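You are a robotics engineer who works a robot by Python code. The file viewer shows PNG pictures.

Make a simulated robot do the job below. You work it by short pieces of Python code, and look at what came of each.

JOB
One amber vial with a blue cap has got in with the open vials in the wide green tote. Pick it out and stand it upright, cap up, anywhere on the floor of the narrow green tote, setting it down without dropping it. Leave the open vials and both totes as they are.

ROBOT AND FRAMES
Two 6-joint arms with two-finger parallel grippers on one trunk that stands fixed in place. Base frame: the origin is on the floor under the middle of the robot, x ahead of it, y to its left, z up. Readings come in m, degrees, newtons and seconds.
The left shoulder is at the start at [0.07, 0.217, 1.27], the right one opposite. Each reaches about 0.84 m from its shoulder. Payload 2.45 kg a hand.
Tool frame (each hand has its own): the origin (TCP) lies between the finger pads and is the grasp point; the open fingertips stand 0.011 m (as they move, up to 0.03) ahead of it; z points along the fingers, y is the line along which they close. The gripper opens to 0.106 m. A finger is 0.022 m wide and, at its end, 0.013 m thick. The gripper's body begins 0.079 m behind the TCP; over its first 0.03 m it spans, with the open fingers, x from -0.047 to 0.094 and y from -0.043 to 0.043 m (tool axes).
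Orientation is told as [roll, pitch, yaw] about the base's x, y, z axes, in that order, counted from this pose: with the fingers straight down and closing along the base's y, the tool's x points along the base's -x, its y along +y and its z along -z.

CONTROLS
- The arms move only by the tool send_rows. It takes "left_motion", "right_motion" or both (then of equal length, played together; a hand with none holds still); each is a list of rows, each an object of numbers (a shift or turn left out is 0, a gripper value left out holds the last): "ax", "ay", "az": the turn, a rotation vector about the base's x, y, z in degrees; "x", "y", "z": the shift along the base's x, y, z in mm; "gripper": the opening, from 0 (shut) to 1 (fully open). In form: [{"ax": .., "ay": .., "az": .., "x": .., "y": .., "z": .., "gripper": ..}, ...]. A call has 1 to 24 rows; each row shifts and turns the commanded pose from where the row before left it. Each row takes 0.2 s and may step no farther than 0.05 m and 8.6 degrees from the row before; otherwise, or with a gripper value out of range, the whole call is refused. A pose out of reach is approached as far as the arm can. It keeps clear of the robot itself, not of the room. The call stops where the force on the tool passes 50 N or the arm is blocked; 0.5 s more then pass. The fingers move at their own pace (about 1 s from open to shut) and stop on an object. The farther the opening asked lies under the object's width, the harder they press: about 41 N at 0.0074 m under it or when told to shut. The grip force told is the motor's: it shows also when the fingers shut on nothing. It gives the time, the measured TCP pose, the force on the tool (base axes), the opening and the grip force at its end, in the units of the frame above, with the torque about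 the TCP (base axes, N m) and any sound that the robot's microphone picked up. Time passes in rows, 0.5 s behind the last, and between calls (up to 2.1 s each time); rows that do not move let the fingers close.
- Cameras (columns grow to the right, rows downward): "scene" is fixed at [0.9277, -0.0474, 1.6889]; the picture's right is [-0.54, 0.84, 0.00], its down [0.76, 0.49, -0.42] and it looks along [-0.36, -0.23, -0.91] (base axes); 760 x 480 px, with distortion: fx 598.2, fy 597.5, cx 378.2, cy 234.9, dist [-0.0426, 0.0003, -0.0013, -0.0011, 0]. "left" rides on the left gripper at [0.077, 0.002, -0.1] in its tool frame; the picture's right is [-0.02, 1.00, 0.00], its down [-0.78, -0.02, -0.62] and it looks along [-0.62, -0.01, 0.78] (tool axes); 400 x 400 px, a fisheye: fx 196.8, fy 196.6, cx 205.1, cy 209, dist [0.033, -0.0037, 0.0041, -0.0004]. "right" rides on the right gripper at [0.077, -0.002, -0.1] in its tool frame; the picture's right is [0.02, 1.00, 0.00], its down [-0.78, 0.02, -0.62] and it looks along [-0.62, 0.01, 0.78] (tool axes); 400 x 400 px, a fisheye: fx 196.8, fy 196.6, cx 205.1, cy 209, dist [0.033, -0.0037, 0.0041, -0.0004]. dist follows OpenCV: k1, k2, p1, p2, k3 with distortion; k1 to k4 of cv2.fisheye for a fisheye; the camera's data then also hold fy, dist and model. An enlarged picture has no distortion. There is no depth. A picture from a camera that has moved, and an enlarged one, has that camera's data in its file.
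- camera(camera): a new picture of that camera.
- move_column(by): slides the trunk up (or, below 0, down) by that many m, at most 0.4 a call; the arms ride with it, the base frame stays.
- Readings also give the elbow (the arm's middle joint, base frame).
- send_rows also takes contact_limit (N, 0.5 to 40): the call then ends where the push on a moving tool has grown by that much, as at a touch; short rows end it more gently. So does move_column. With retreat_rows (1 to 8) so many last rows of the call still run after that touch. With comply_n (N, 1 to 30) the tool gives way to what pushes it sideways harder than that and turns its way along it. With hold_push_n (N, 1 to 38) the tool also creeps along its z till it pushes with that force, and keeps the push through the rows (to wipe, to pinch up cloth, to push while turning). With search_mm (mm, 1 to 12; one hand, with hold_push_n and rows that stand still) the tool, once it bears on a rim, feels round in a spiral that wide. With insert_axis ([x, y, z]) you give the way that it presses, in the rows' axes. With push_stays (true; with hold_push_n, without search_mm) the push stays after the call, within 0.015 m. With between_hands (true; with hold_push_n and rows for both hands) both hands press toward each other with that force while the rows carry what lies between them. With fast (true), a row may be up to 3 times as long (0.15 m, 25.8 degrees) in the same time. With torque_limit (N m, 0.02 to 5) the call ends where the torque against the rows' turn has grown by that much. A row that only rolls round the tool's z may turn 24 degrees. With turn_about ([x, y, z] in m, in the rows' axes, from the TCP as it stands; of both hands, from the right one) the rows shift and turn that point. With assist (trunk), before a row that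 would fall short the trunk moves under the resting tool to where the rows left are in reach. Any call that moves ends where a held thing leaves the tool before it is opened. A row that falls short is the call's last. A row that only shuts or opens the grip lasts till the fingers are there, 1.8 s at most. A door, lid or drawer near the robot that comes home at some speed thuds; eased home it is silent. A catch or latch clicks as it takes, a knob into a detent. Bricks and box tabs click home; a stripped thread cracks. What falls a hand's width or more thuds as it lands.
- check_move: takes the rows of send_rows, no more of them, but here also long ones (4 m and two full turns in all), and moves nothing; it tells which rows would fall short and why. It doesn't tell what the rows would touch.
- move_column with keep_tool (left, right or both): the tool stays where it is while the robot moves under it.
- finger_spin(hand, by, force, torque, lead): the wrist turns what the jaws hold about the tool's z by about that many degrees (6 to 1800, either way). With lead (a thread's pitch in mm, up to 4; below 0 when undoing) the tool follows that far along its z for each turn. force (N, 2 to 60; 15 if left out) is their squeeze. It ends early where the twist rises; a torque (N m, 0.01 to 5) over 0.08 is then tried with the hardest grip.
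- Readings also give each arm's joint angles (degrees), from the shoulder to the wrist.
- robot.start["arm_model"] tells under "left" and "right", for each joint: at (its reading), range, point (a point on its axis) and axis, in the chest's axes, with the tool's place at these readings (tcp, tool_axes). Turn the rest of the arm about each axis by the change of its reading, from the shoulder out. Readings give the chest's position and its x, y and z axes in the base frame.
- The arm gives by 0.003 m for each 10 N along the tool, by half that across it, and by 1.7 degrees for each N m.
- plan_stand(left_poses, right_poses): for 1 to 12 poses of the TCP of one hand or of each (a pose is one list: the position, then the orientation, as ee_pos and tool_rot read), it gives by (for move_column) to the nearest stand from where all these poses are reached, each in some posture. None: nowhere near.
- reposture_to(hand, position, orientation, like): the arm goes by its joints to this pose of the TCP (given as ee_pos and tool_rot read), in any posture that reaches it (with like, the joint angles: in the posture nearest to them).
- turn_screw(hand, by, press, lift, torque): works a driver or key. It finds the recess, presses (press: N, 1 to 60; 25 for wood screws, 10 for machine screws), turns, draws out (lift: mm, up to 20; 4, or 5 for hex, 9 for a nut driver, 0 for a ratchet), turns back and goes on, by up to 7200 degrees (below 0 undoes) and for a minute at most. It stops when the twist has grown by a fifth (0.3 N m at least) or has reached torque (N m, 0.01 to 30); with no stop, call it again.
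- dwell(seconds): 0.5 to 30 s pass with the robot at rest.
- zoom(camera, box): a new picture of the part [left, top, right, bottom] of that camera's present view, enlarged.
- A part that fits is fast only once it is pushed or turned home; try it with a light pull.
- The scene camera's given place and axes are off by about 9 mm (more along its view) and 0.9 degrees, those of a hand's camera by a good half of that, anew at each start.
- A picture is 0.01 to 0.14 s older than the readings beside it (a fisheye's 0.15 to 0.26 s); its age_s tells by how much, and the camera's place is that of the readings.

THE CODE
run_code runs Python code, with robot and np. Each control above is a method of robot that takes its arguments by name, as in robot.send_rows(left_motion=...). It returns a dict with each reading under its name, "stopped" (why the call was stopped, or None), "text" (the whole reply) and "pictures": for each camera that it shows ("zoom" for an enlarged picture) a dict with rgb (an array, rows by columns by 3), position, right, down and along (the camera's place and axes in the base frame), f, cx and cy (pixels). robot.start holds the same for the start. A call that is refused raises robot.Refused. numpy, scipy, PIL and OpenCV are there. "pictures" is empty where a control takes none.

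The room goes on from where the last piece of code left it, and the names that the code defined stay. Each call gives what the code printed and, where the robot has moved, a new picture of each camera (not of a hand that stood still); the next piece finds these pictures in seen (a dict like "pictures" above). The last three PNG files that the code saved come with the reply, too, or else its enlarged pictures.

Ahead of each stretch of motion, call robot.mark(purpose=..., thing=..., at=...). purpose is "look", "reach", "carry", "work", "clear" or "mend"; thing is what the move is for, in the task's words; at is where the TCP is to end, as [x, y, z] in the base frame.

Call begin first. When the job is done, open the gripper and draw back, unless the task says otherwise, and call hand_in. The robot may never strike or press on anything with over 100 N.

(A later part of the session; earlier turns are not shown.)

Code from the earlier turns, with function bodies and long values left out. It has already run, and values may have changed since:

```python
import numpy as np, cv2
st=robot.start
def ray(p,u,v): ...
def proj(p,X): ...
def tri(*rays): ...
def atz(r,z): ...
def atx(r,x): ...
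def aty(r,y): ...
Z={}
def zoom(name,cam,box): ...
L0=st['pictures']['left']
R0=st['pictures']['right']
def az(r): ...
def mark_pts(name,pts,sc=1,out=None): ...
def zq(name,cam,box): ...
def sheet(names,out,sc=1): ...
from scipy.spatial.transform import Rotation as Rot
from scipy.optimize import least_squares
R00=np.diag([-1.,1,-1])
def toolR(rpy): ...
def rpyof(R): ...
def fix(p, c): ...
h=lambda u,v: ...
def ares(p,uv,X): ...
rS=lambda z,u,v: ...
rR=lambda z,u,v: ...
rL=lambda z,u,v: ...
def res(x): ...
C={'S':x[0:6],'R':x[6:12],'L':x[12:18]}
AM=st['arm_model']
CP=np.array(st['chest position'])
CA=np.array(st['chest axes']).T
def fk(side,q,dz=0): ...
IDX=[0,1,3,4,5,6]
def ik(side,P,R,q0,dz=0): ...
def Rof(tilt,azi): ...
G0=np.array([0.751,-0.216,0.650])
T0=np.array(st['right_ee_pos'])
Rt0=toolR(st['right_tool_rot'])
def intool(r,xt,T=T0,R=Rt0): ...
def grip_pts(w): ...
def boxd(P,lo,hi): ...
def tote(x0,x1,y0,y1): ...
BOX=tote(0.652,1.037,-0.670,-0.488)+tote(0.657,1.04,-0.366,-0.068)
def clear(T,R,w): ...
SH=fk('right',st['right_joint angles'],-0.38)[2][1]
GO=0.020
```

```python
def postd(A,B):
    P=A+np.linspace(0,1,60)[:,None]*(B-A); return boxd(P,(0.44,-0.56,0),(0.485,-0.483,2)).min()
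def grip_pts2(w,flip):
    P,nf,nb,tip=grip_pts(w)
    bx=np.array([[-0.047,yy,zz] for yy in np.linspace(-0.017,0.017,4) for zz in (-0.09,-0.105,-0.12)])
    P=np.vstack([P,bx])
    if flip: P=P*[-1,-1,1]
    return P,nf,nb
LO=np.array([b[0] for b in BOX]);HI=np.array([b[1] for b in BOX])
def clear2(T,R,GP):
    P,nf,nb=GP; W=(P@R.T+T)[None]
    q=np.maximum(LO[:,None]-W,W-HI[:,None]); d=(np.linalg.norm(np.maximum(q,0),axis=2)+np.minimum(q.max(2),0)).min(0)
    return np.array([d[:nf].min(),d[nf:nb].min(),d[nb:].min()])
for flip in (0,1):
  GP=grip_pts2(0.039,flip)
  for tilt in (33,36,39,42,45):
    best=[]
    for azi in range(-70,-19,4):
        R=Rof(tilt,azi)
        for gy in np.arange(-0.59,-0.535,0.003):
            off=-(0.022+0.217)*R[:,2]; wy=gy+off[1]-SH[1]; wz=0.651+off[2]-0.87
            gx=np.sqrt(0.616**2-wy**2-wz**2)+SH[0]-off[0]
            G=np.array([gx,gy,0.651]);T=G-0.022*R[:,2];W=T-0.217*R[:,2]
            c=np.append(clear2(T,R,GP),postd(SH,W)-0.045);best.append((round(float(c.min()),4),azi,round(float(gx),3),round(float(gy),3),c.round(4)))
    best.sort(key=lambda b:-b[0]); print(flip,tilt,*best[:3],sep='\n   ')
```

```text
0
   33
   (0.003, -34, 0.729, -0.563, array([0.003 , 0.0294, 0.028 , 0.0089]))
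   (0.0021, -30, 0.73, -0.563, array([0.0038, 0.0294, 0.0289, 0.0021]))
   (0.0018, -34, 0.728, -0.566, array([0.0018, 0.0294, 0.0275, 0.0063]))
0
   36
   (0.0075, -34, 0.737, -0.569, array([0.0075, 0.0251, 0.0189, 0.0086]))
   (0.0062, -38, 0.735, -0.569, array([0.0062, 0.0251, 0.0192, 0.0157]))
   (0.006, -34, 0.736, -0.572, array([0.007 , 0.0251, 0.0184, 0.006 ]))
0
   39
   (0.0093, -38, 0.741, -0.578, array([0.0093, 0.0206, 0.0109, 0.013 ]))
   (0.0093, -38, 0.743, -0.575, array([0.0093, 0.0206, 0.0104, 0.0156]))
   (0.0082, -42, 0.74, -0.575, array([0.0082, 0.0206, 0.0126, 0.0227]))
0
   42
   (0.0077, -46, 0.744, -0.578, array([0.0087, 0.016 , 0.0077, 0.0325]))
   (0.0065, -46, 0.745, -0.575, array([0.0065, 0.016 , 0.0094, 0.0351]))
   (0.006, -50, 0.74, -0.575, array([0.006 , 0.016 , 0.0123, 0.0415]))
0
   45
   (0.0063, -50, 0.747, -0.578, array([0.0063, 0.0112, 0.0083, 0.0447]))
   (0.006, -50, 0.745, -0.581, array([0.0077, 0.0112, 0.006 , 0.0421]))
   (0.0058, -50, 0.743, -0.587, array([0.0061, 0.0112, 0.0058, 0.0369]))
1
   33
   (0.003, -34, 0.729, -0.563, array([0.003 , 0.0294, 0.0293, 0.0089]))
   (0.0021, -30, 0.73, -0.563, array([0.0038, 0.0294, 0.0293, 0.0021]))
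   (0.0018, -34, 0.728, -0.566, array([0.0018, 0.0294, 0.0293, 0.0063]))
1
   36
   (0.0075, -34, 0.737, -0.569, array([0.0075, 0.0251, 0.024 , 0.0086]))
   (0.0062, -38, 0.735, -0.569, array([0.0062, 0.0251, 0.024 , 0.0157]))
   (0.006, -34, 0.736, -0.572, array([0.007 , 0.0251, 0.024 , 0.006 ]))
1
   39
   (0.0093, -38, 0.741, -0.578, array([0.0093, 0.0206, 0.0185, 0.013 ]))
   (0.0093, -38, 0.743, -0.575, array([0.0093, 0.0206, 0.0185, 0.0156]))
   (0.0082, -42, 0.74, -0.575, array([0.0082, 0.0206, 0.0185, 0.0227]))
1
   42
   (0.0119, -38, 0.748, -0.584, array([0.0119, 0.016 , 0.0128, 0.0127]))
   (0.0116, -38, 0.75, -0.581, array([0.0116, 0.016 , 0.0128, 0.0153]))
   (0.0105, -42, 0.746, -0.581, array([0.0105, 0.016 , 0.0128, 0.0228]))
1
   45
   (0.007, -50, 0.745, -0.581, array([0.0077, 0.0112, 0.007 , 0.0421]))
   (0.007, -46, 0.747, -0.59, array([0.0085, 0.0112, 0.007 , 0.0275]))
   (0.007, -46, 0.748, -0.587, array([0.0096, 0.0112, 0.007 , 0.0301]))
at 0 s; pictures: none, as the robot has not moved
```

```python
def rows_from(poses,grips=None):
    rows=[]
    for i in range(1,len(poses)):
        d=(poses[i][0]-poses[i-1][0])*1000; a=Rot.from_matrix(poses[i][1]@poses[i-1][1].T).as_rotvec(degrees=True)
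        r=dict(x=float(d[0]),y=float(d[1]),z=float(d[2]),ax=float(a[0]),ay=float(a[1]),az=float(a[2]))
        if grips is not None: r['gripper']=float(grips if np.isscalar(grips) else grips[i-1])
        rows.append(r)
    return rows
def ease(n): return (1-np.cos(np.linspace(0,np.pi,n+1)))/2
def slerp(Ra,Rb,s): return Rot.from_rotvec(Rot.from_matrix(Rb@Ra.T).as_rotvec()*s).as_matrix()@Ra
def line(Pa,Ra,Pb,Rb,n): return [(Pa+(Pb-Pa)*s,slerp(Ra,Rb,s)) for s in ease(n)]
TILT=38
HOV=np.array([0.705,-0.216,0.765]);RP=Rof(TILT,0)
ctrl=np.array([0.45,-0.24,0.80])
pr=[((1-s)**2*T0+2*s*(1-s)*ctrl+s*s*HOV,slerp(Rt0,RP,s)) for s in ease(17)]
TL=np.array(st['left_ee_pos']);RL=toolR(st['left_tool_rot'])
pl=line(TL,RL,TL+[-0.19,0,0],RL,17)
q=st['right_joint angles']
for P,R in pr:
    q,e=ik('right',P,R,q);pts=fk('right',q)[2];print(P.round(3),q.round(0),round(e,1),'elbow',pts[3].round(3),'wrist',pts[5].round(3))
ql,e=ik('left',*pl[-1],st['left_joint angles']);print(ql.round(0),e,fk('left',ql)[2][3])
rr=rows_from(pr,0.55);rl=rows_from(pl)
print(max(np.linalg.norm([r['x'],r['y'],r['z']]) for r in rr))
print(robot.check_move(left_motion=rl,right_motion=rr)['text'])
RQ=Rof(TILT,-38);GQ=np.array([0.741,-0.573,0.651])
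poses=[list(G-0.022*R[:,2]+[0,0,dz])+list(rpyof(R)) for G,R in ((G0,RP),(GQ,RQ)) for dz in (0,0.14)]
print(np.round(poses,3))
print(robot.plan_stand(right_poses=[[float(v) for v in p] for p in poses])['text'])
```

```text
[ 0.31  -0.368  0.805] [-29.  57.   0. 116.  49. -77.  23.] 0.0 elbow [ 0.016 -0.467  1.114] wrist [ 0.31  -0.368  1.022]
[ 0.312 -0.366  0.805] [-29.  56.   0. 116.  48. -78.  22.] 0.0 elbow [ 0.015 -0.463  1.108] wrist [ 0.312 -0.366  1.022]
[ 0.32  -0.359  0.804] [-27.  52.   0. 116.  45. -80.  21.] 0.0 elbow [ 0.014 -0.453  1.094] wrist [ 0.315 -0.36   1.021]
[ 0.332 -0.349  0.804] [-24.  47.   0. 116.  41. -82.  19.] 0.0 elbow [ 0.013 -0.435  1.072] wrist [ 0.321 -0.35   1.021]
[ 0.349 -0.336  0.803] [-21.  40.   0. 116.  36. -85.  16.] 0.0 elbow [ 0.016 -0.41   1.047] wrist [ 0.33  -0.337  1.019]
[ 0.37  -0.321  0.802] [-17.  33.   0. 114.  30. -86.  13.] 0.0 elbow [ 0.024 -0.38   1.023] wrist [ 0.342 -0.322  1.017]
[ 0.396 -0.305  0.8  ] [-13.  26.   0. 112.  24. -86.  10.] 0.0 elbow [ 0.036 -0.346  1.002] wrist [ 0.357 -0.305  1.013]
[ 0.427 -0.289  0.797] [ -9.  19.   0. 109.  18. -85.   6.] 0.0 elbow [ 0.053 -0.314  0.987] wrist [ 0.375 -0.289  1.008]
[ 0.461 -0.273  0.794] [ -5.  13.   0. 105.  12. -82.   3.] 0.0 elbow [ 0.074 -0.285  0.978] wrist [ 0.397 -0.273  1.002]
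[ 0.497 -0.259  0.791] [ -0.   9.   0.  99.   8. -78.   1.] 0.0 elbow [ 0.097 -0.262  0.975] wrist [ 0.42  -0.259  0.994]
[ 0.535 -0.247  0.786] [  5.   6.   0.  92.   5. -72.   0.] 0.0 elbow [ 0.123 -0.245  0.976] wrist [ 0.446 -0.247  0.984]
[ 0.573 -0.237  0.782] [ 10.   3.   0.  84.   3. -67.  -0.] 0.0 elbow [ 0.149 -0.234  0.981] wrist [ 0.472 -0.237  0.975]
[ 0.608 -0.23   0.778] [ 15.   2.   0.  76.   2. -60.  -1.] 0.0 elbow [ 0.176 -0.226  0.99 ] wrist [ 0.498 -0.23   0.965]
[ 0.64  -0.224  0.774] [ 21.   1.   0.  67.   1. -54.  -0.] 0.0 elbow [ 0.202 -0.222  1.001] wrist [ 0.522 -0.224  0.956]
[ 0.667 -0.22   0.77 ] [ 26.   0.   0.  57.   1. -48.  -0.] 0.0 elbow [ 0.226 -0.219  1.014] wrist [ 0.543 -0.22   0.947]
[ 0.688 -0.218  0.767] [ 31.   0.   0.  49.   0. -43.  -0.] 0.0 elbow [ 0.246 -0.217  1.028] wrist [ 0.558 -0.218  0.941]
[ 0.701 -0.216  0.766] [ 34.  -0.   0.  43.  -0. -39.   0.] 0.0 elbow [ 0.261 -0.217  1.04 ] wrist [ 0.568 -0.217  0.937]
[ 0.705 -0.216  0.765] [ 36.  -0.   0.  40.  -0. -38.   0.] 0.0 elbow [ 0.266 -0.216  1.044] wrist [ 0.571 -0.216  0.936]
[ -15.   -0.    0.  119.   -0. -104.   -0.] 3.5957500340777784e-13 [0.02203742 0.21512366 0.97395005]
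39.815459777507144
every row is in reach
[[  0.737  -0.216   0.667   0.    -38.      0.   ]
 [  0.737  -0.216   0.807   0.    -38.      0.   ]
 [  0.73   -0.565   0.668  -0.    -38.    -38.   ]
 [  0.73   -0.565   0.808  -0.    -38.    -38.   ]]
by: None
at 0 s; pictures: scene
```

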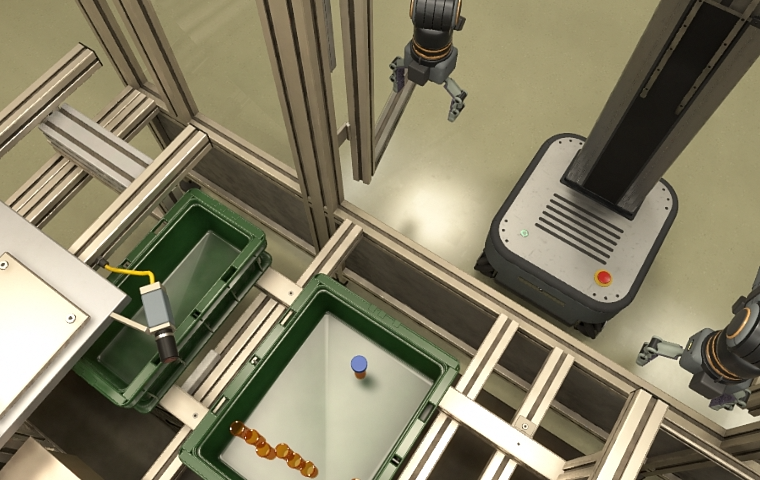

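```python
def ps(poses): return robot.plan_stand(right_poses=[[float(v) for v in p] for p in poses])['text']
for p in poses: print(np.round(p,3),ps([p]))
for back in (0.005,0.01,0.02,0.03):
    pp=[list(np.array(p[:3])-back*np.array([0.9,-0.43,0]))+list(p[3:]) for p in poses[2:]]
    print(back,ps(pp[:1]),ps(pp),ps(poses[:2]+pp))
for dz in (-0.30,-0.34,-0.37,-0.40,-0.43):
    out=[]
    for p in poses[2:]:
        q,e=ik('right',np.array(p[:3]),RQ,[60,15,0,40,0,-60,0],dz); pts=fk('right',q,dz)[2]; out.append((q.round(0),round(e,1),round(np.linalg.norm(pts[5]-pts[1]),3)))
    print(dz,out)
```

```text
[  0.737  -0.216   0.667   0.    -38.      0.   ] by: -0.4
[  0.737  -0.216   0.807   0.    -38.      0.   ] by: -0.3
[  0.73   -0.565   0.668  -0.    -38.    -38.   ] by: None
[  0.73   -0.565   0.808  -0.    -38.    -38.   ] by: None
0.005 by: None by: None by: None
0.01 by: None by: None by: None
0.02 by: None by: None by: None
0.03 by: -0.4 by: None by: None
-0.3 [(array([ 70.,  25.,   0.,  11.,  -3., -45.,  18.]), np.float64(5.4), np.float64(0.623)), (array([ 75.,  26.,   0.,  28.,  -2., -67.,  15.]), np.float64(0.0), np.float64(0.616))]
-0.34 [(array([ 72.,  25.,   0.,  15.,  -3., -52.,  17.]), np.float64(0.0), np.float64(0.622)), (array([ 81.,  26.,   0.,  25.,  -4., -70.,  14.]), np.float64(0.0), np.float64(0.618))]
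-0.37 [(array([ 70.,  26.,   0.,  24.,  -1., -59.,  17.]), np.float64(0.0), np.float64(0.619)), (array([ 87.,  26.,   0.,  19.,  -7., -70.,  13.]), np.float64(0.0), np.float64(0.621))]
-0.4 [(array([ 71.,  26.,   0.,  27.,  -2., -63.,  16.]), np.float64(0.0), np.float64(0.617)), (array([ 95.,  25.,   0.,  11., -10., -68.,  13.]), np.float64(2.1), np.float64(0.623))]
-0.43 [(array([ 74.,  26.,   0.,  28.,  -2., -66.,  15.]), np.float64(0.0), np.float64(0.616)), (array([ 98.,  25.,   0.,  11., -11., -69.,  12.]), np.float64(6.3), np.float64(0.623))]
at 0 s; pictures: scene
```

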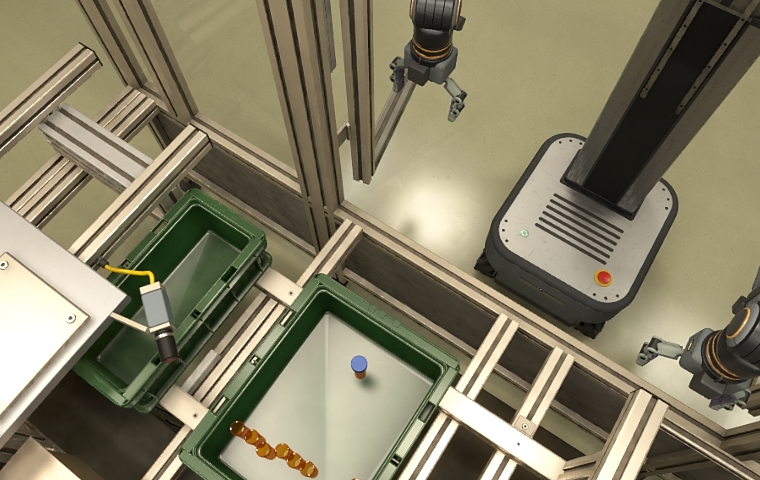

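```python
for ext in (-0.02,-0.01,-0.005,0,0.004,0.008,0.012):
    up=np.array([0,0,0.40])
    PQ=np.array(poses[2][:3])+ext*np.array([0.9,-0.43,0])
    seq=[(T0,Rt0),(np.array([0.6,-0.216,0.85]),RP),(np.array(poses[0][:3])+up,RP),(PQ+up,RQ)]
    print(ext,robot.check_move(right_motion=rows_from(seq))['text'])
```

```text
-0.02 every row is in reach
-0.01 every row is in reach
-0.005 every row is in reach
0 every row is in reach
0.004 every row is in reach
0.008 every row is in reach
0.012 right hand would fall short: row 3 (row 3: the arm is stretched; short by 0.005 m and 1.0 degrees; no clear posture reaches the last pose from here; it does with the tool turned by [-18.0, -24.0, 0.0] degrees about the base axes; with assist the robot looks for a place from which the rows are in reach)
at 0 s; pictures: scene
```

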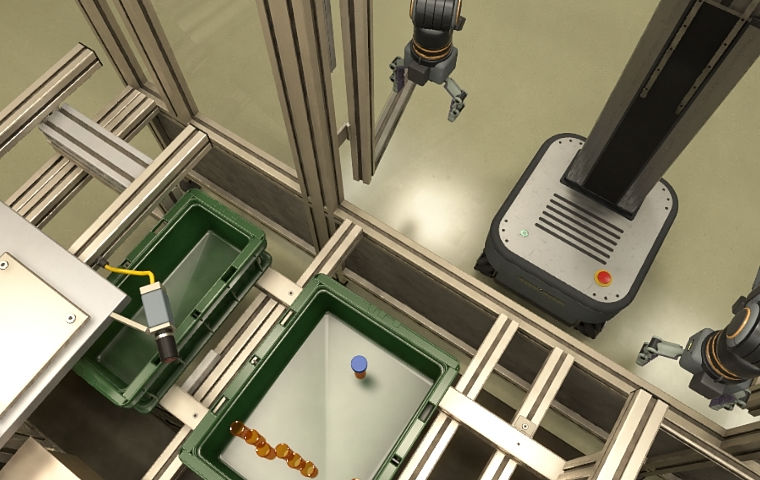

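```python
robot.mark(purpose='reach',thing='amber vial with the blue cap',at=[0.738,-0.216,0.667])
r=robot.send_rows(left_motion=rl,right_motion=rr); print(r['text'])
CMD=(HOV.copy(),RP.copy())
```

```text
t: 4.8
left_ee_pos: [0.341, 0.2168, 0.8054]
left_tool_rot: [0.1, 0.0, 0.1]
left_wrist_force: [-0.1, -0.7, 0.4]
left_wrist_torque: [0.0, 0.01, -0.03]
left_gripper_width: 0.1059
left_gripper_force: 0.0
left_joint angles: [-15.5, 0.1, 0.0, 119.4, 0.0, -103.9, 0.0]
left_elbow: [0.0207, 0.2158, 0.9743]
right_ee_pos: [0.7045, -0.216, 0.7653]
right_tool_rot: [-0.3, -37.7, 0.0]
right_wrist_force: [0.7, -0.8, 0.8]
right_wrist_torque: [-0.01, -0.02, -0.03]
right_gripper_width: 0.0584
right_gripper_force: 0.2
right_joint angles: [34.0, -0.1, 0.0, 43.0, -0.5, -39.0, 0.4]
right_elbow: [0.2577, -0.2162, 1.0424]
left joints allow a turn about the tool's z of: [170.0, -170.0]
right joints allow a turn about the tool's z of: [170.0, -170.0]
trunk travel left (down, up): [-0.742, 0.198]
chest position: [0.0027, 0.0004, 1.2701]
chest axes: [[1.0, 0.0, -0.0025], [0.0, 1.0, 0.0], [0.0025, 0.0, 1.0]]
at 5 s; pictures: scene, right, left
```

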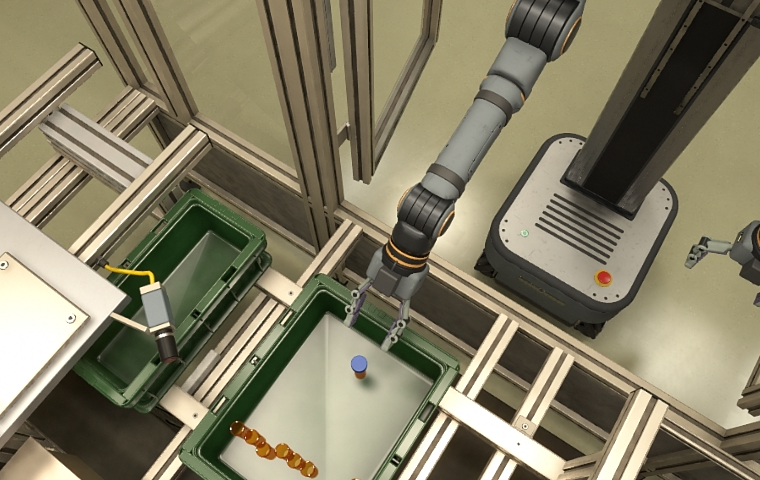

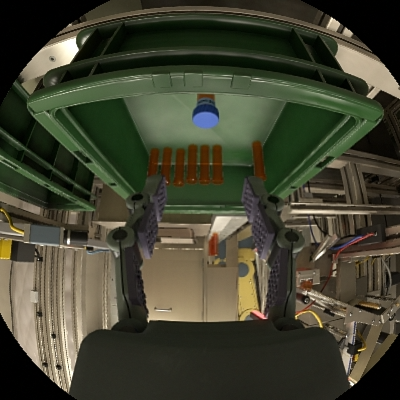

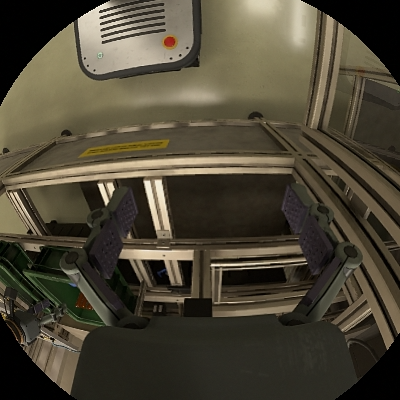

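```python
r1=r
zq('h1','right',[175,80,235,140]);zq('h2','right',[110,150,310,300]);sheet(['h1','h2'],'a.png',2)
zq('h3','scene',[320,260,440,390]);sheet(['h3'],'b.png',2)
zq('h4','left',[0,270,90,370]);zq('h5','right',[0,70,130,260]);sheet(['h4','h5'],'c.png',2)
Z['S1']=seen['scene'];Z['R1']=seen['right'];Z['L1']=seen['left']
```

```text
at 5 s; pictures: a.png, b.png, c.png
```

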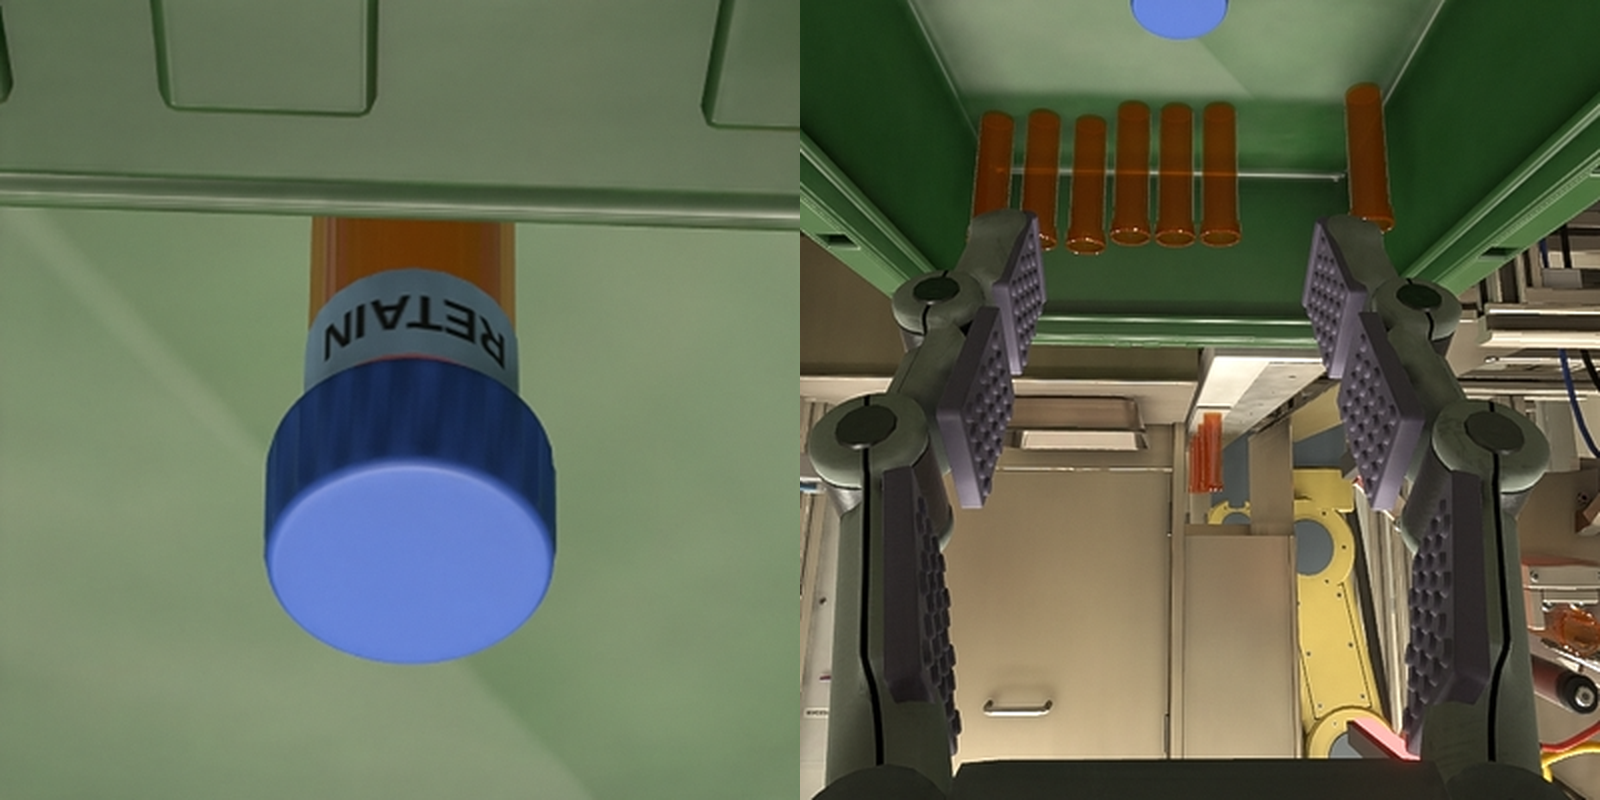

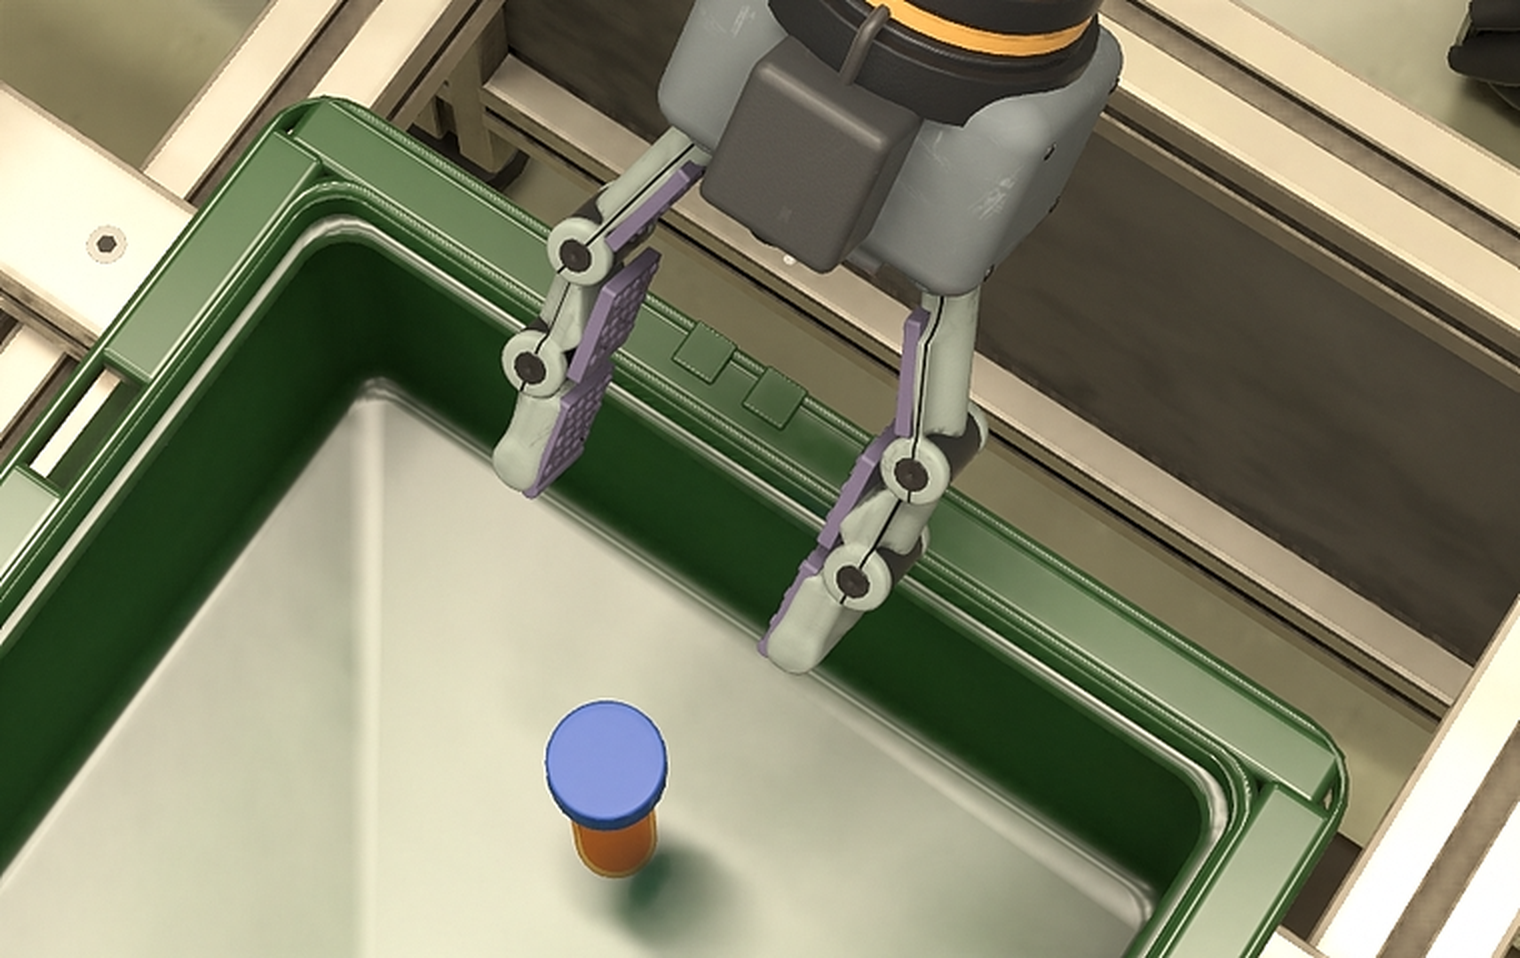

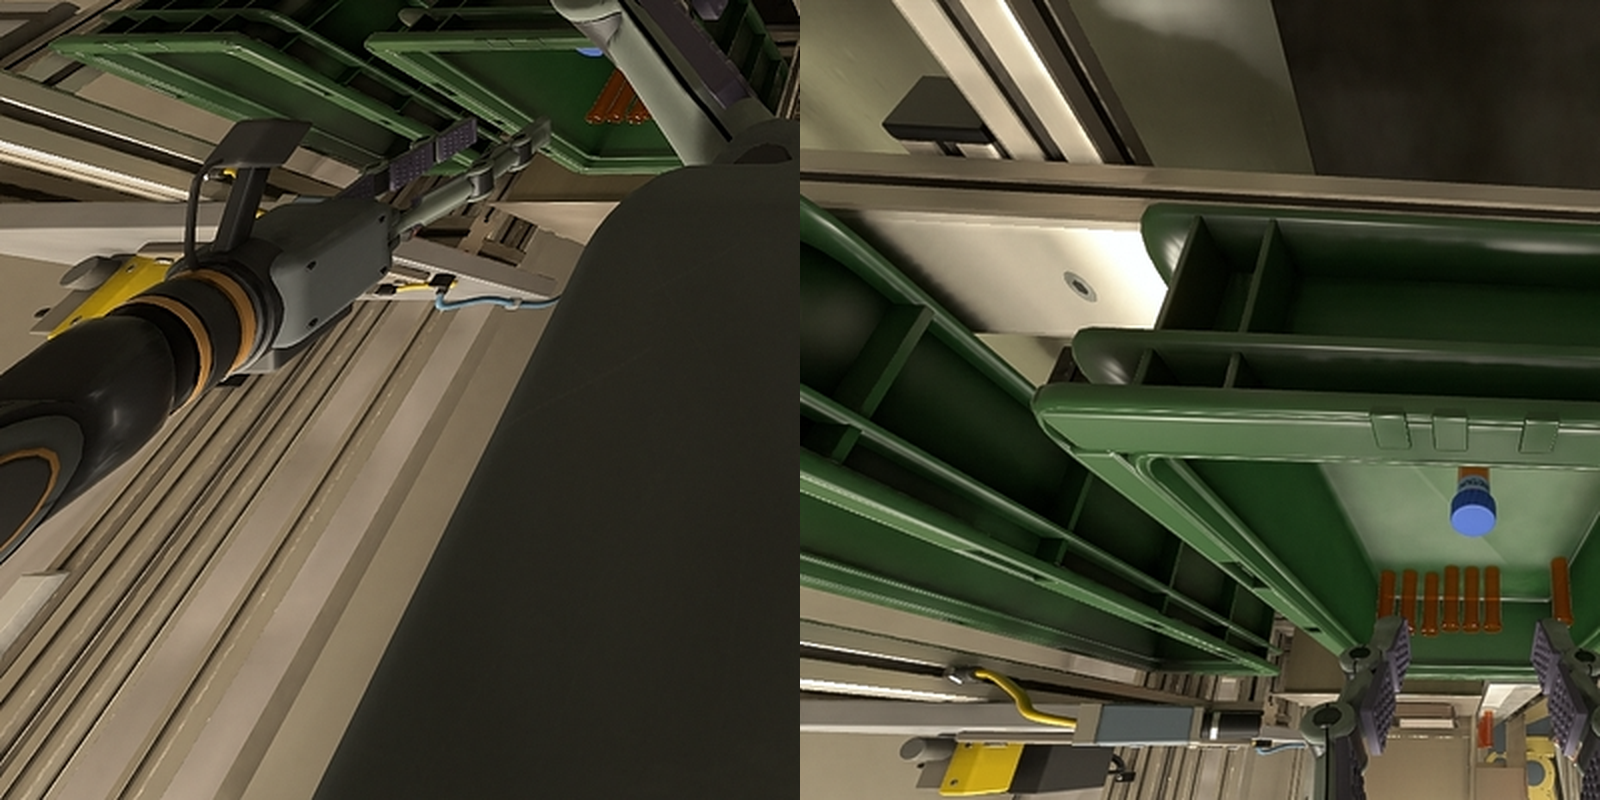

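```python
T1=np.array(r1['right_ee_pos']);Rt1=toolR(r1['right_tool_rot'])
print('cap',tri(rS('a',375,199),rR('h1',*h(410,562))))
print('bolt1',tri(rS('h3',*h(106,244)),rR('h5',*h(280,287))))
for n,a,b in [('tip-',(533,497),(246,300)),('tip+',(759,650),(503,302))]:
    X,e=tri(rS('h3',*h(*a)),rR('h2',*h(*b)));print(n,(Rt1.T@(X-T1)).round(4),e,intool(rS('h3',*h(*a)),-0.011,T1,Rt1),intool(rR('h2',*h(*b)),-0.011,T1,Rt1))
for uv in [(575,255),(530,368),(909,474),(852,580)]: print('S',intool(rS('h3',*h(*uv)),-0.012,T1,Rt1))
for uv in [(66,426),(136,288),(694,433),(619,296)]: print('R',intool(rR('h2',*h(*uv)),0.012,T1,Rt1))
for uv in [(234,213),(521,219)]: print('Rtip',intool(rR('h2',*h(*uv)),0.011,T1,Rt1))
def intool_y(r,yt,T,R):
    o=R.T@(r[0]-T);d=R.T@r[1]; return (o+d*(yt-o[1])/d[1]).round(4)
for uv in [(311,122),(277,165),(205,168),(240,119),(265,118)]: print('housing',intool_y(rL('h4',*h(*uv)),0.016,T1,Rt1),intool_y(rL('h4',*h(*uv)),-0.02,T1,Rt1))
print('check tip',intool_y(rL('h4',*h(476,118)),-0.029,T1,Rt1),intool_y(rL('h4',*h(477,142)),-0.029,T1,Rt1))
cap=tri(rS('a',375,199),rR('h1',*h(410,562)))[0]
print('cap top front/back',atz(rR('h1',*h(410,462)),cap[2]),atz(rR('h1',*h(410,664)),cap[2]),'sides',atz(rR('h1',*h(264,550)),cap[2]),atz(rR('h1',*h(556,550)),cap[2]))
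print('cap lower edge',atx(rR('h1',*h(410,358)),cap[0]-0.0145))
print('rim inner',atz(rR('h1',*h(410,218)),0.689),atz(rR('h1',*h(410,218)),0.685),'tab',tri(rS('h3',*h(780,428)),rR('h1',*h(367,114))),tri(rS('h3',*h(742,402)),rR('h1',*h(172,108))))
```

```text
cap (array([ 0.7505, -0.2171,  0.6534]), [0.0007, 0.0007])
bolt1 (array([ 0.6952, -0.4234,  0.5639]), [0.0005, 0.0005])
tip- [-0.0103 -0.0313  0.0263] [0.0002, 0.0002] [-0.011  -0.0309  0.0256] [-0.011  -0.0317  0.0273]
tip+ [-0.0102  0.028   0.0271] [0.0008, 0.0008] [-0.011   0.029   0.0261] [-0.011   0.0275  0.0279]
S [-0.012  -0.0437 -0.037 ]
S [-0.012  -0.0429 -0.0048]
S [-0.012   0.0412 -0.0365]
S [-0.012   0.0405 -0.0048]
R [ 0.012  -0.0448 -0.0343]
R [ 0.012  -0.0443 -0.0015]
R [ 0.012   0.0409 -0.0344]
R [ 0.012   0.04   -0.0018]
Rtip [ 0.011  -0.0321  0.0277]
Rtip [0.011  0.0281 0.0273]
housing [ 0.0912  0.016  -0.1102] [ 0.0763 -0.02   -0.0866]
housing [ 0.0746  0.016  -0.1245] [ 0.0583 -0.02   -0.1021]
housing [ 0.0914  0.016  -0.1492] [ 0.0766 -0.02   -0.129 ]
housing [ 0.1103  0.016  -0.1372] [ 0.0971 -0.02   -0.1159]
housing [ 0.1052  0.016  -0.1283] [ 0.0915 -0.02   -0.1062]
check tip [ 0.01   -0.029   0.0218] [-0.0125 -0.029   0.022 ]
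cap top front/back [ 0.7377 -0.2181  0.6534] [ 0.7658 -0.2174  0.6534] sides [ 0.7495 -0.2321  0.6534] [ 0.7485 -0.2036  0.6534]
cap lower edge [ 0.736  -0.2183  0.6434]
rim inner [ 0.6791 -0.2192  0.689 ] [ 0.6828 -0.2191  0.685 ] tab (array([ 0.6701, -0.2215,  0.6917]), [0.0003, 0.0003]) (array([ 0.6698, -0.2323,  0.692 ]), [0.0002, 0.0002])
at 5 s; pictures: none, as the robot has not moved
```

```python
zq('fa','scene',[390,0,600,260]);sheet(['fa'],'a.png',2)
robot.mark(purpose='reach',thing='amber vial with the blue cap',at=[0.738,-0.216,0.667])
r=robot.move_column(by=-0.39,keep_tool='right'); print(r['text'])
```

```text
t: 11.2
left_ee_pos: [0.3397, 0.2159, 0.4158]
left_tool_rot: [0.1, 0.0, 0.1]
left_wrist_force: [0.9, 0.2, 0.1]
left_wrist_torque: [0.02, -0.01, 0.01]
left_gripper_width: 0.1059
left_gripper_force: 0.0
left_joint angles: [-15.5, -0.1, 0.0, 119.3, -0.1, -103.8, -0.1]
left_elbow: [0.0178, 0.2146, 0.5863]
right_ee_pos: [0.7035, -0.2187, 0.7676]
right_tool_rot: [-0.3, -37.7, 0.0]
right_wrist_force: [-0.1, 0.1, -0.5]
right_wrist_torque: [0.05, -0.02, -0.02]
right_gripper_width: 0.0584
right_gripper_force: 0.0
right_joint angles: [53.1, 0.0, 0.0, 83.7, -0.3, -98.8, 0.0]
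right_elbow: [0.3264, -0.2167, 0.7261]
trunk travel left (down, up): [-0.352, 0.588]
chest position: [0.0024, 0.0005, 0.8799]
chest axes: [[1.0, 0.0, -0.0027], [0.0, 1.0, 0.0], [0.0027, 0.0, 1.0]]
at 11 s; pictures: scene, left, a.png
```

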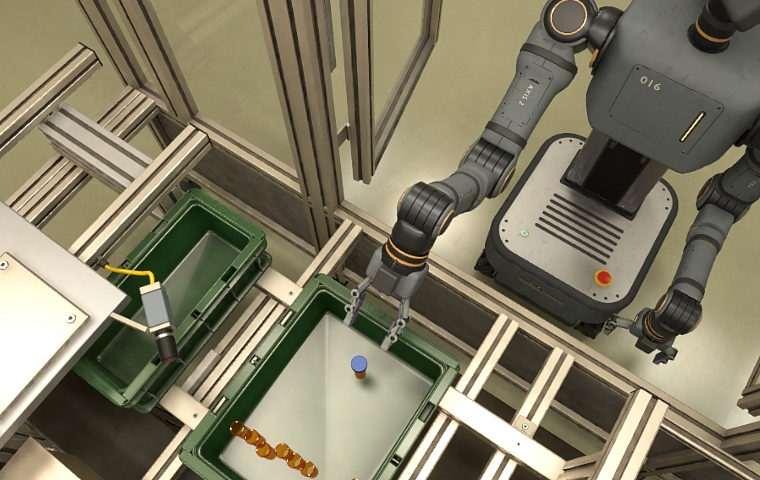

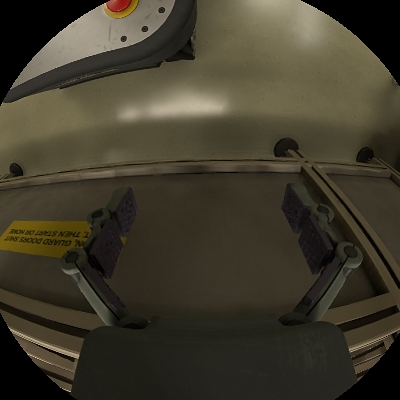

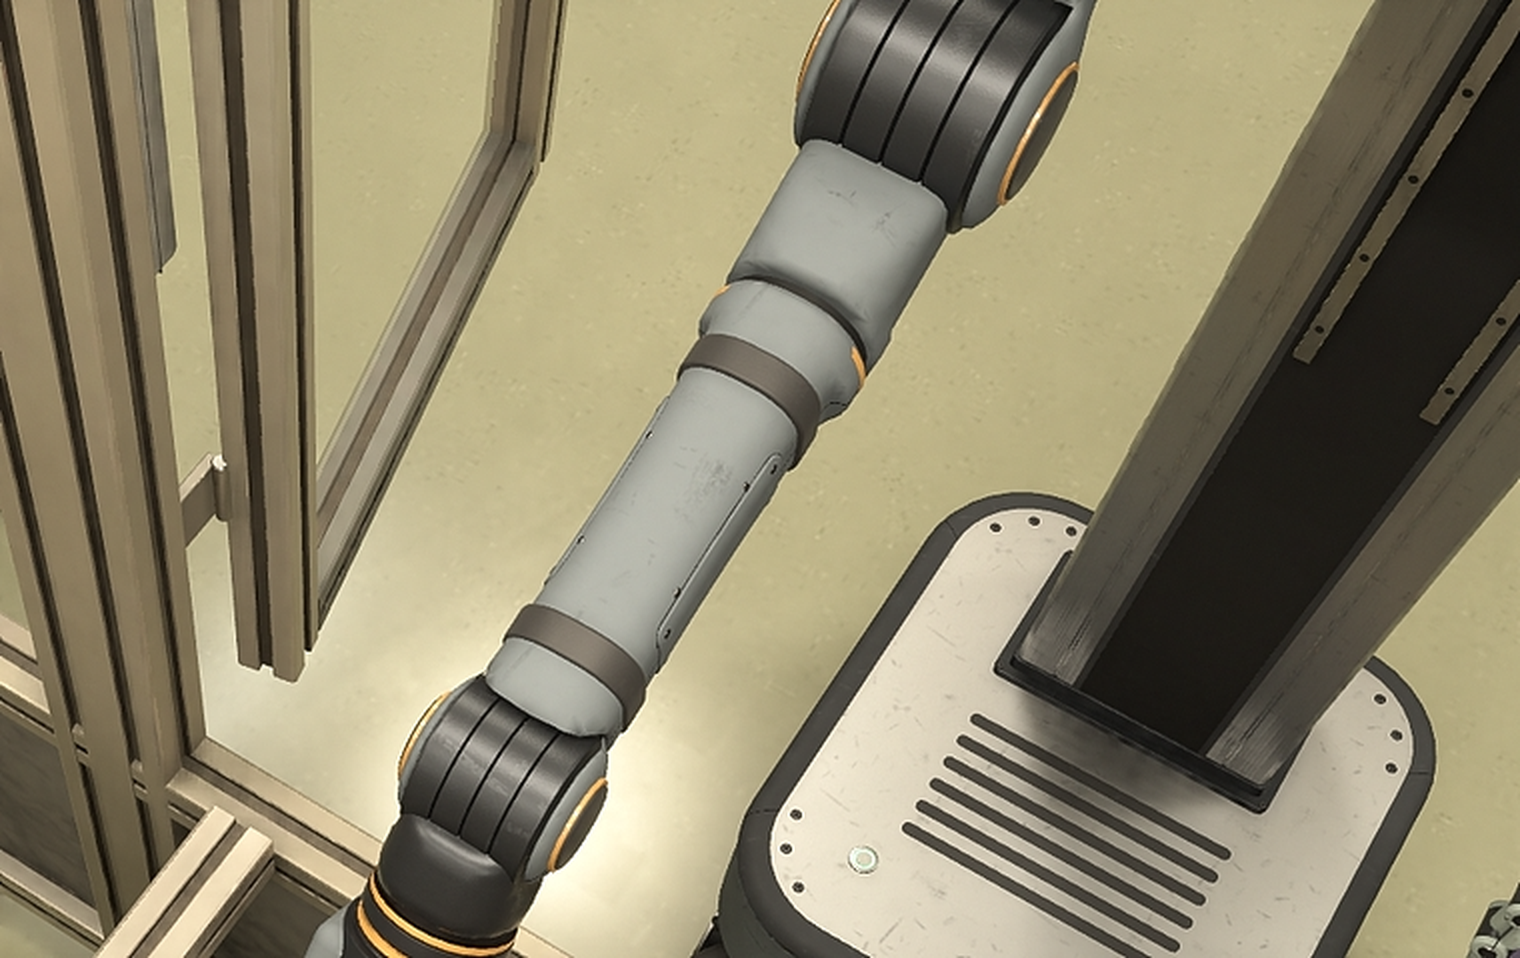

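```python
r2=r
CP=np.array(r['chest position']);CA=np.array(r['chest axes']).T
p_,R_,pts=fk('right',r['right_joint angles']);print(p_,r['right_ee_pos'],pts[1]);SH=pts[1]
def tote(x0,x1,y0,y1):
    B=[]
    for t,zt in ((0.018,0.692),(0.026,0.678)):
        B+=[((x0,y0,0.56),(x0+t,y1,zt)),((x1-t,y0,0.56),(x1,y1,zt)),((x0,y0,0.56),(x1,y0+t-.002,zt)),((x0,y1-t+.002,0.56),(x1,y1,zt))]
    return B
BOX=tote(0.652,1.037,-0.669,-0.488)+tote(0.657,1.04,-0.366,-0.068)
LO=np.array([b[0] for b in BOX]);HI=np.array([b[1] for b in BOX])
def grip_pts3(w):
    P,nf,nb,tip=grip_pts(w)
    cam=np.array([[xx,yy,zz] for xx,zz in [(0.094,-0.098),(0.085,-0.1),(0.07,-0.112),(0.103,-0.115),(0.112,-0.132)] for yy in np.linspace(-0.022,0.02,5)])
    return np.vstack([P[:nb],cam]),nf,nb
GP=grip_pts3(0.040)
for tilt in (36,38,40,42):
    best=[]
    for azi in range(-46,-19,3):
        R=Rof(tilt,azi)
        for gy in np.arange(-0.59,-0.545,0.002):
            off=-(0.019+0.217)*R[:,2]; wy=gy+off[1]-SH[1]; wz=0.6485+off[2]-SH[2]
            gx=np.sqrt(0.616**2-wy**2-wz**2)+SH[0]-off[0]
            G=np.array([gx,gy,0.6485]);T=G-0.019*R[:,2];W=T-0.217*R[:,2]
            c=np.append(clear2(T,R,GP),postd(SH,W)-0.033);best.append((round(float(c.min()),4),azi,round(float(gx),3),round(float(gy),3),c.round(4)))
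    best.sort(key=lambda b:-b[0]); print(tilt,*best[:3],sep='\n   ')
zq('h6','right',[175,80,235,140]);zq('h7','right',[110,150,310,300]);sheet(['h6','h7'],'a.png',2)
```

```text
[ 0.70106082 -0.21618772  0.76894477] [0.7035, -0.2187, 0.7676] [ 0.06956442 -0.21500003  0.88048514]
36
   (0.0043, -28, 0.734, -0.57, array([0.0043, 0.0182, 0.0312, 0.0075]))
   (0.0035, -25, 0.735, -0.568, array([0.0041, 0.0182, 0.0345, 0.0035]))
   (0.0034, -31, 0.734, -0.57, array([0.0034, 0.0182, 0.0278, 0.0132]))
38
   (0.0064, -28, 0.739, -0.574, array([0.0064, 0.0153, 0.0275, 0.0066]))
   (0.0056, -31, 0.739, -0.574, array([0.0056, 0.0153, 0.0235, 0.0125]))
   (0.0056, -28, 0.74, -0.572, array([0.0056, 0.0153, 0.0264, 0.0084]))
40
   (0.0081, -31, 0.743, -0.578, array([0.0081, 0.0123, 0.0197, 0.0117]))
   (0.0073, -28, 0.745, -0.576, array([0.008 , 0.0123, 0.0229, 0.0073]))
   (0.0072, -31, 0.744, -0.576, array([0.0072, 0.0123, 0.0188, 0.0135]))
42
   (0.0093, -34, 0.748, -0.58, array([0.0095, 0.0093, 0.0115, 0.0189]))
   (0.0093, -31, 0.748, -0.582, array([0.0099, 0.0093, 0.0154, 0.0109]))
   (0.0093, -31, 0.749, -0.58, array([0.0103, 0.0093, 0.0145, 0.0126]))
at 11 s; pictures: a.png
```

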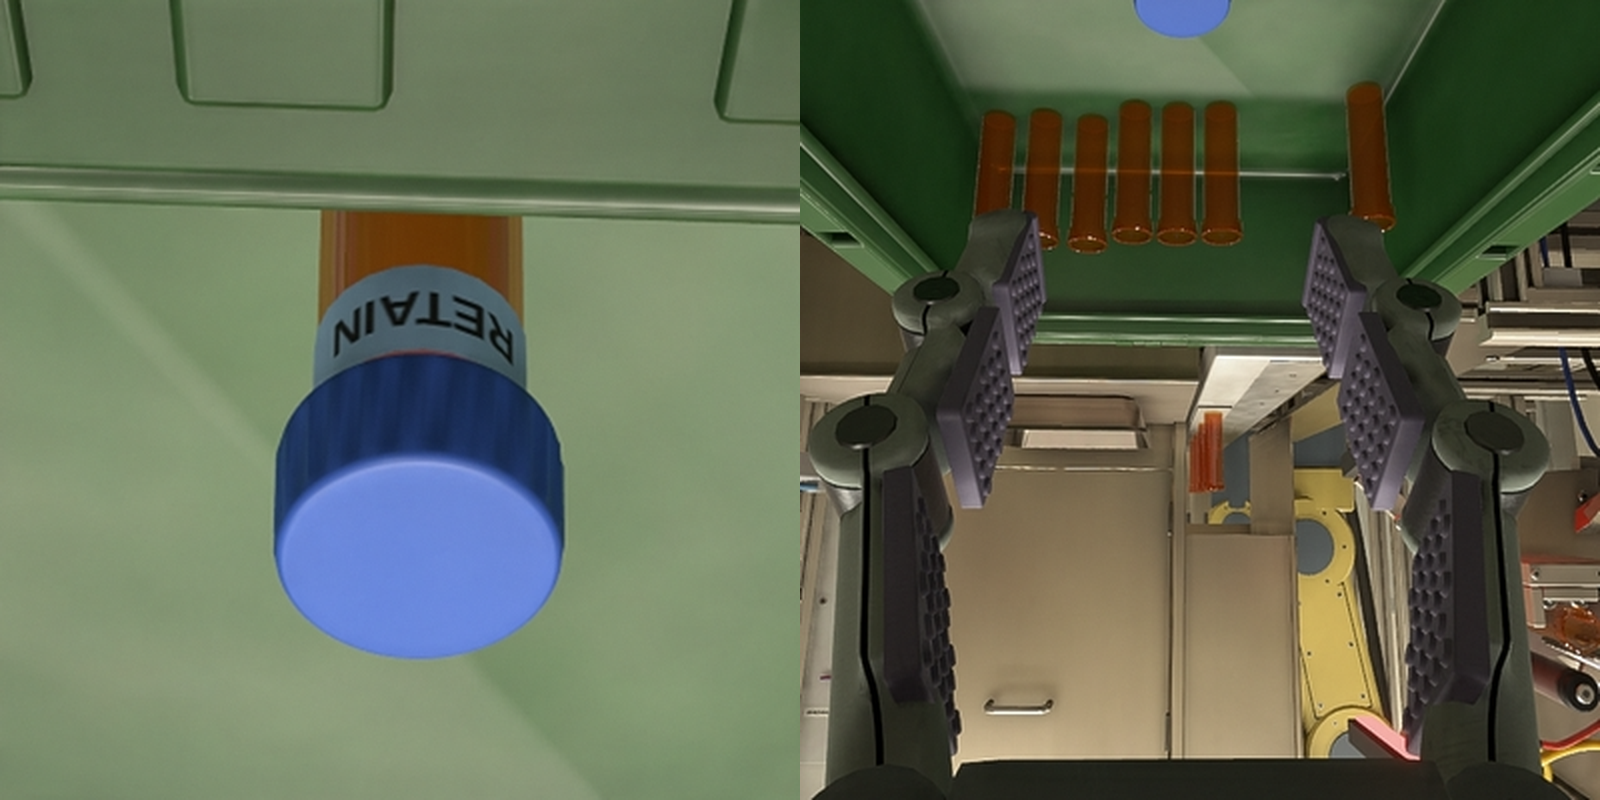

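```python
TILT=40;RP2=Rof(TILT,0)
G0=np.array([0.7505,-0.2157,0.6485]);TG=G0-0.020*RP2[:,2]
print(TG,clear2(TG,RP2,grip_pts3(0.058)))
rows=rows_from(line(CMD[0],CMD[1],TG,RP2,10))
robot.mark(purpose='reach',thing='amber vial with the blue cap',at=[float(v) for v in TG])
r=robot.send_rows(right_motion=rows);print(r['text']);CMD=(TG.copy(),RP2.copy());r3=r
zq('g1','scene',[325,320,405,400]);sheet(['g1'],'a.png',2)
zq('g2','right',[130,130,290,290]);sheet(['g2'],'b.png',2)
```

```text
[ 0.73764425 -0.2157      0.66382089] [0.01820796 0.01305477 0.046709  ]
t: 13.5
left_ee_pos: [0.3396, 0.2159, 0.4154]
left_tool_rot: [0.1, 0.0, 0.1]
left_wrist_force: [0.0, 0.2, 0.7]
left_wrist_torque: [0.0, 0.04, -0.03]
left_gripper_width: 0.1059
left_gripper_force: 0.0
left_joint angles: [-15.6, -0.1, 0.0, 119.3, -0.1, -103.7, -0.1]
left_elbow: [0.0178, 0.2146, 0.5863]
right_ee_pos: [0.736, -0.2168, 0.6662]
right_tool_rot: [-0.2, -40.0, 0.0]
right_wrist_force: [-0.8, 0.2, -0.8]
right_wrist_torque: [-0.04, 0.0, 0.0]
right_gripper_width: 0.0584
right_gripper_force: 0.1
right_joint angles: [45.4, 0.0, 0.0, 75.6, -0.3, -80.8, 0.1]
right_elbow: [0.3039, -0.2155, 0.6918]
right joints allow a turn about the tool's z of: [170.0, -170.0]
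trunk travel left (down, up): [-0.352, 0.588]
chest position: [0.0024, 0.0004, 0.88]
chest axes: [[1.0, 0.0, -0.0028], [0.0, 1.0, 0.0001], [0.0028, -0.0001, 1.0]]
at 14 s; pictures: scene, right, a.png, b.png
```

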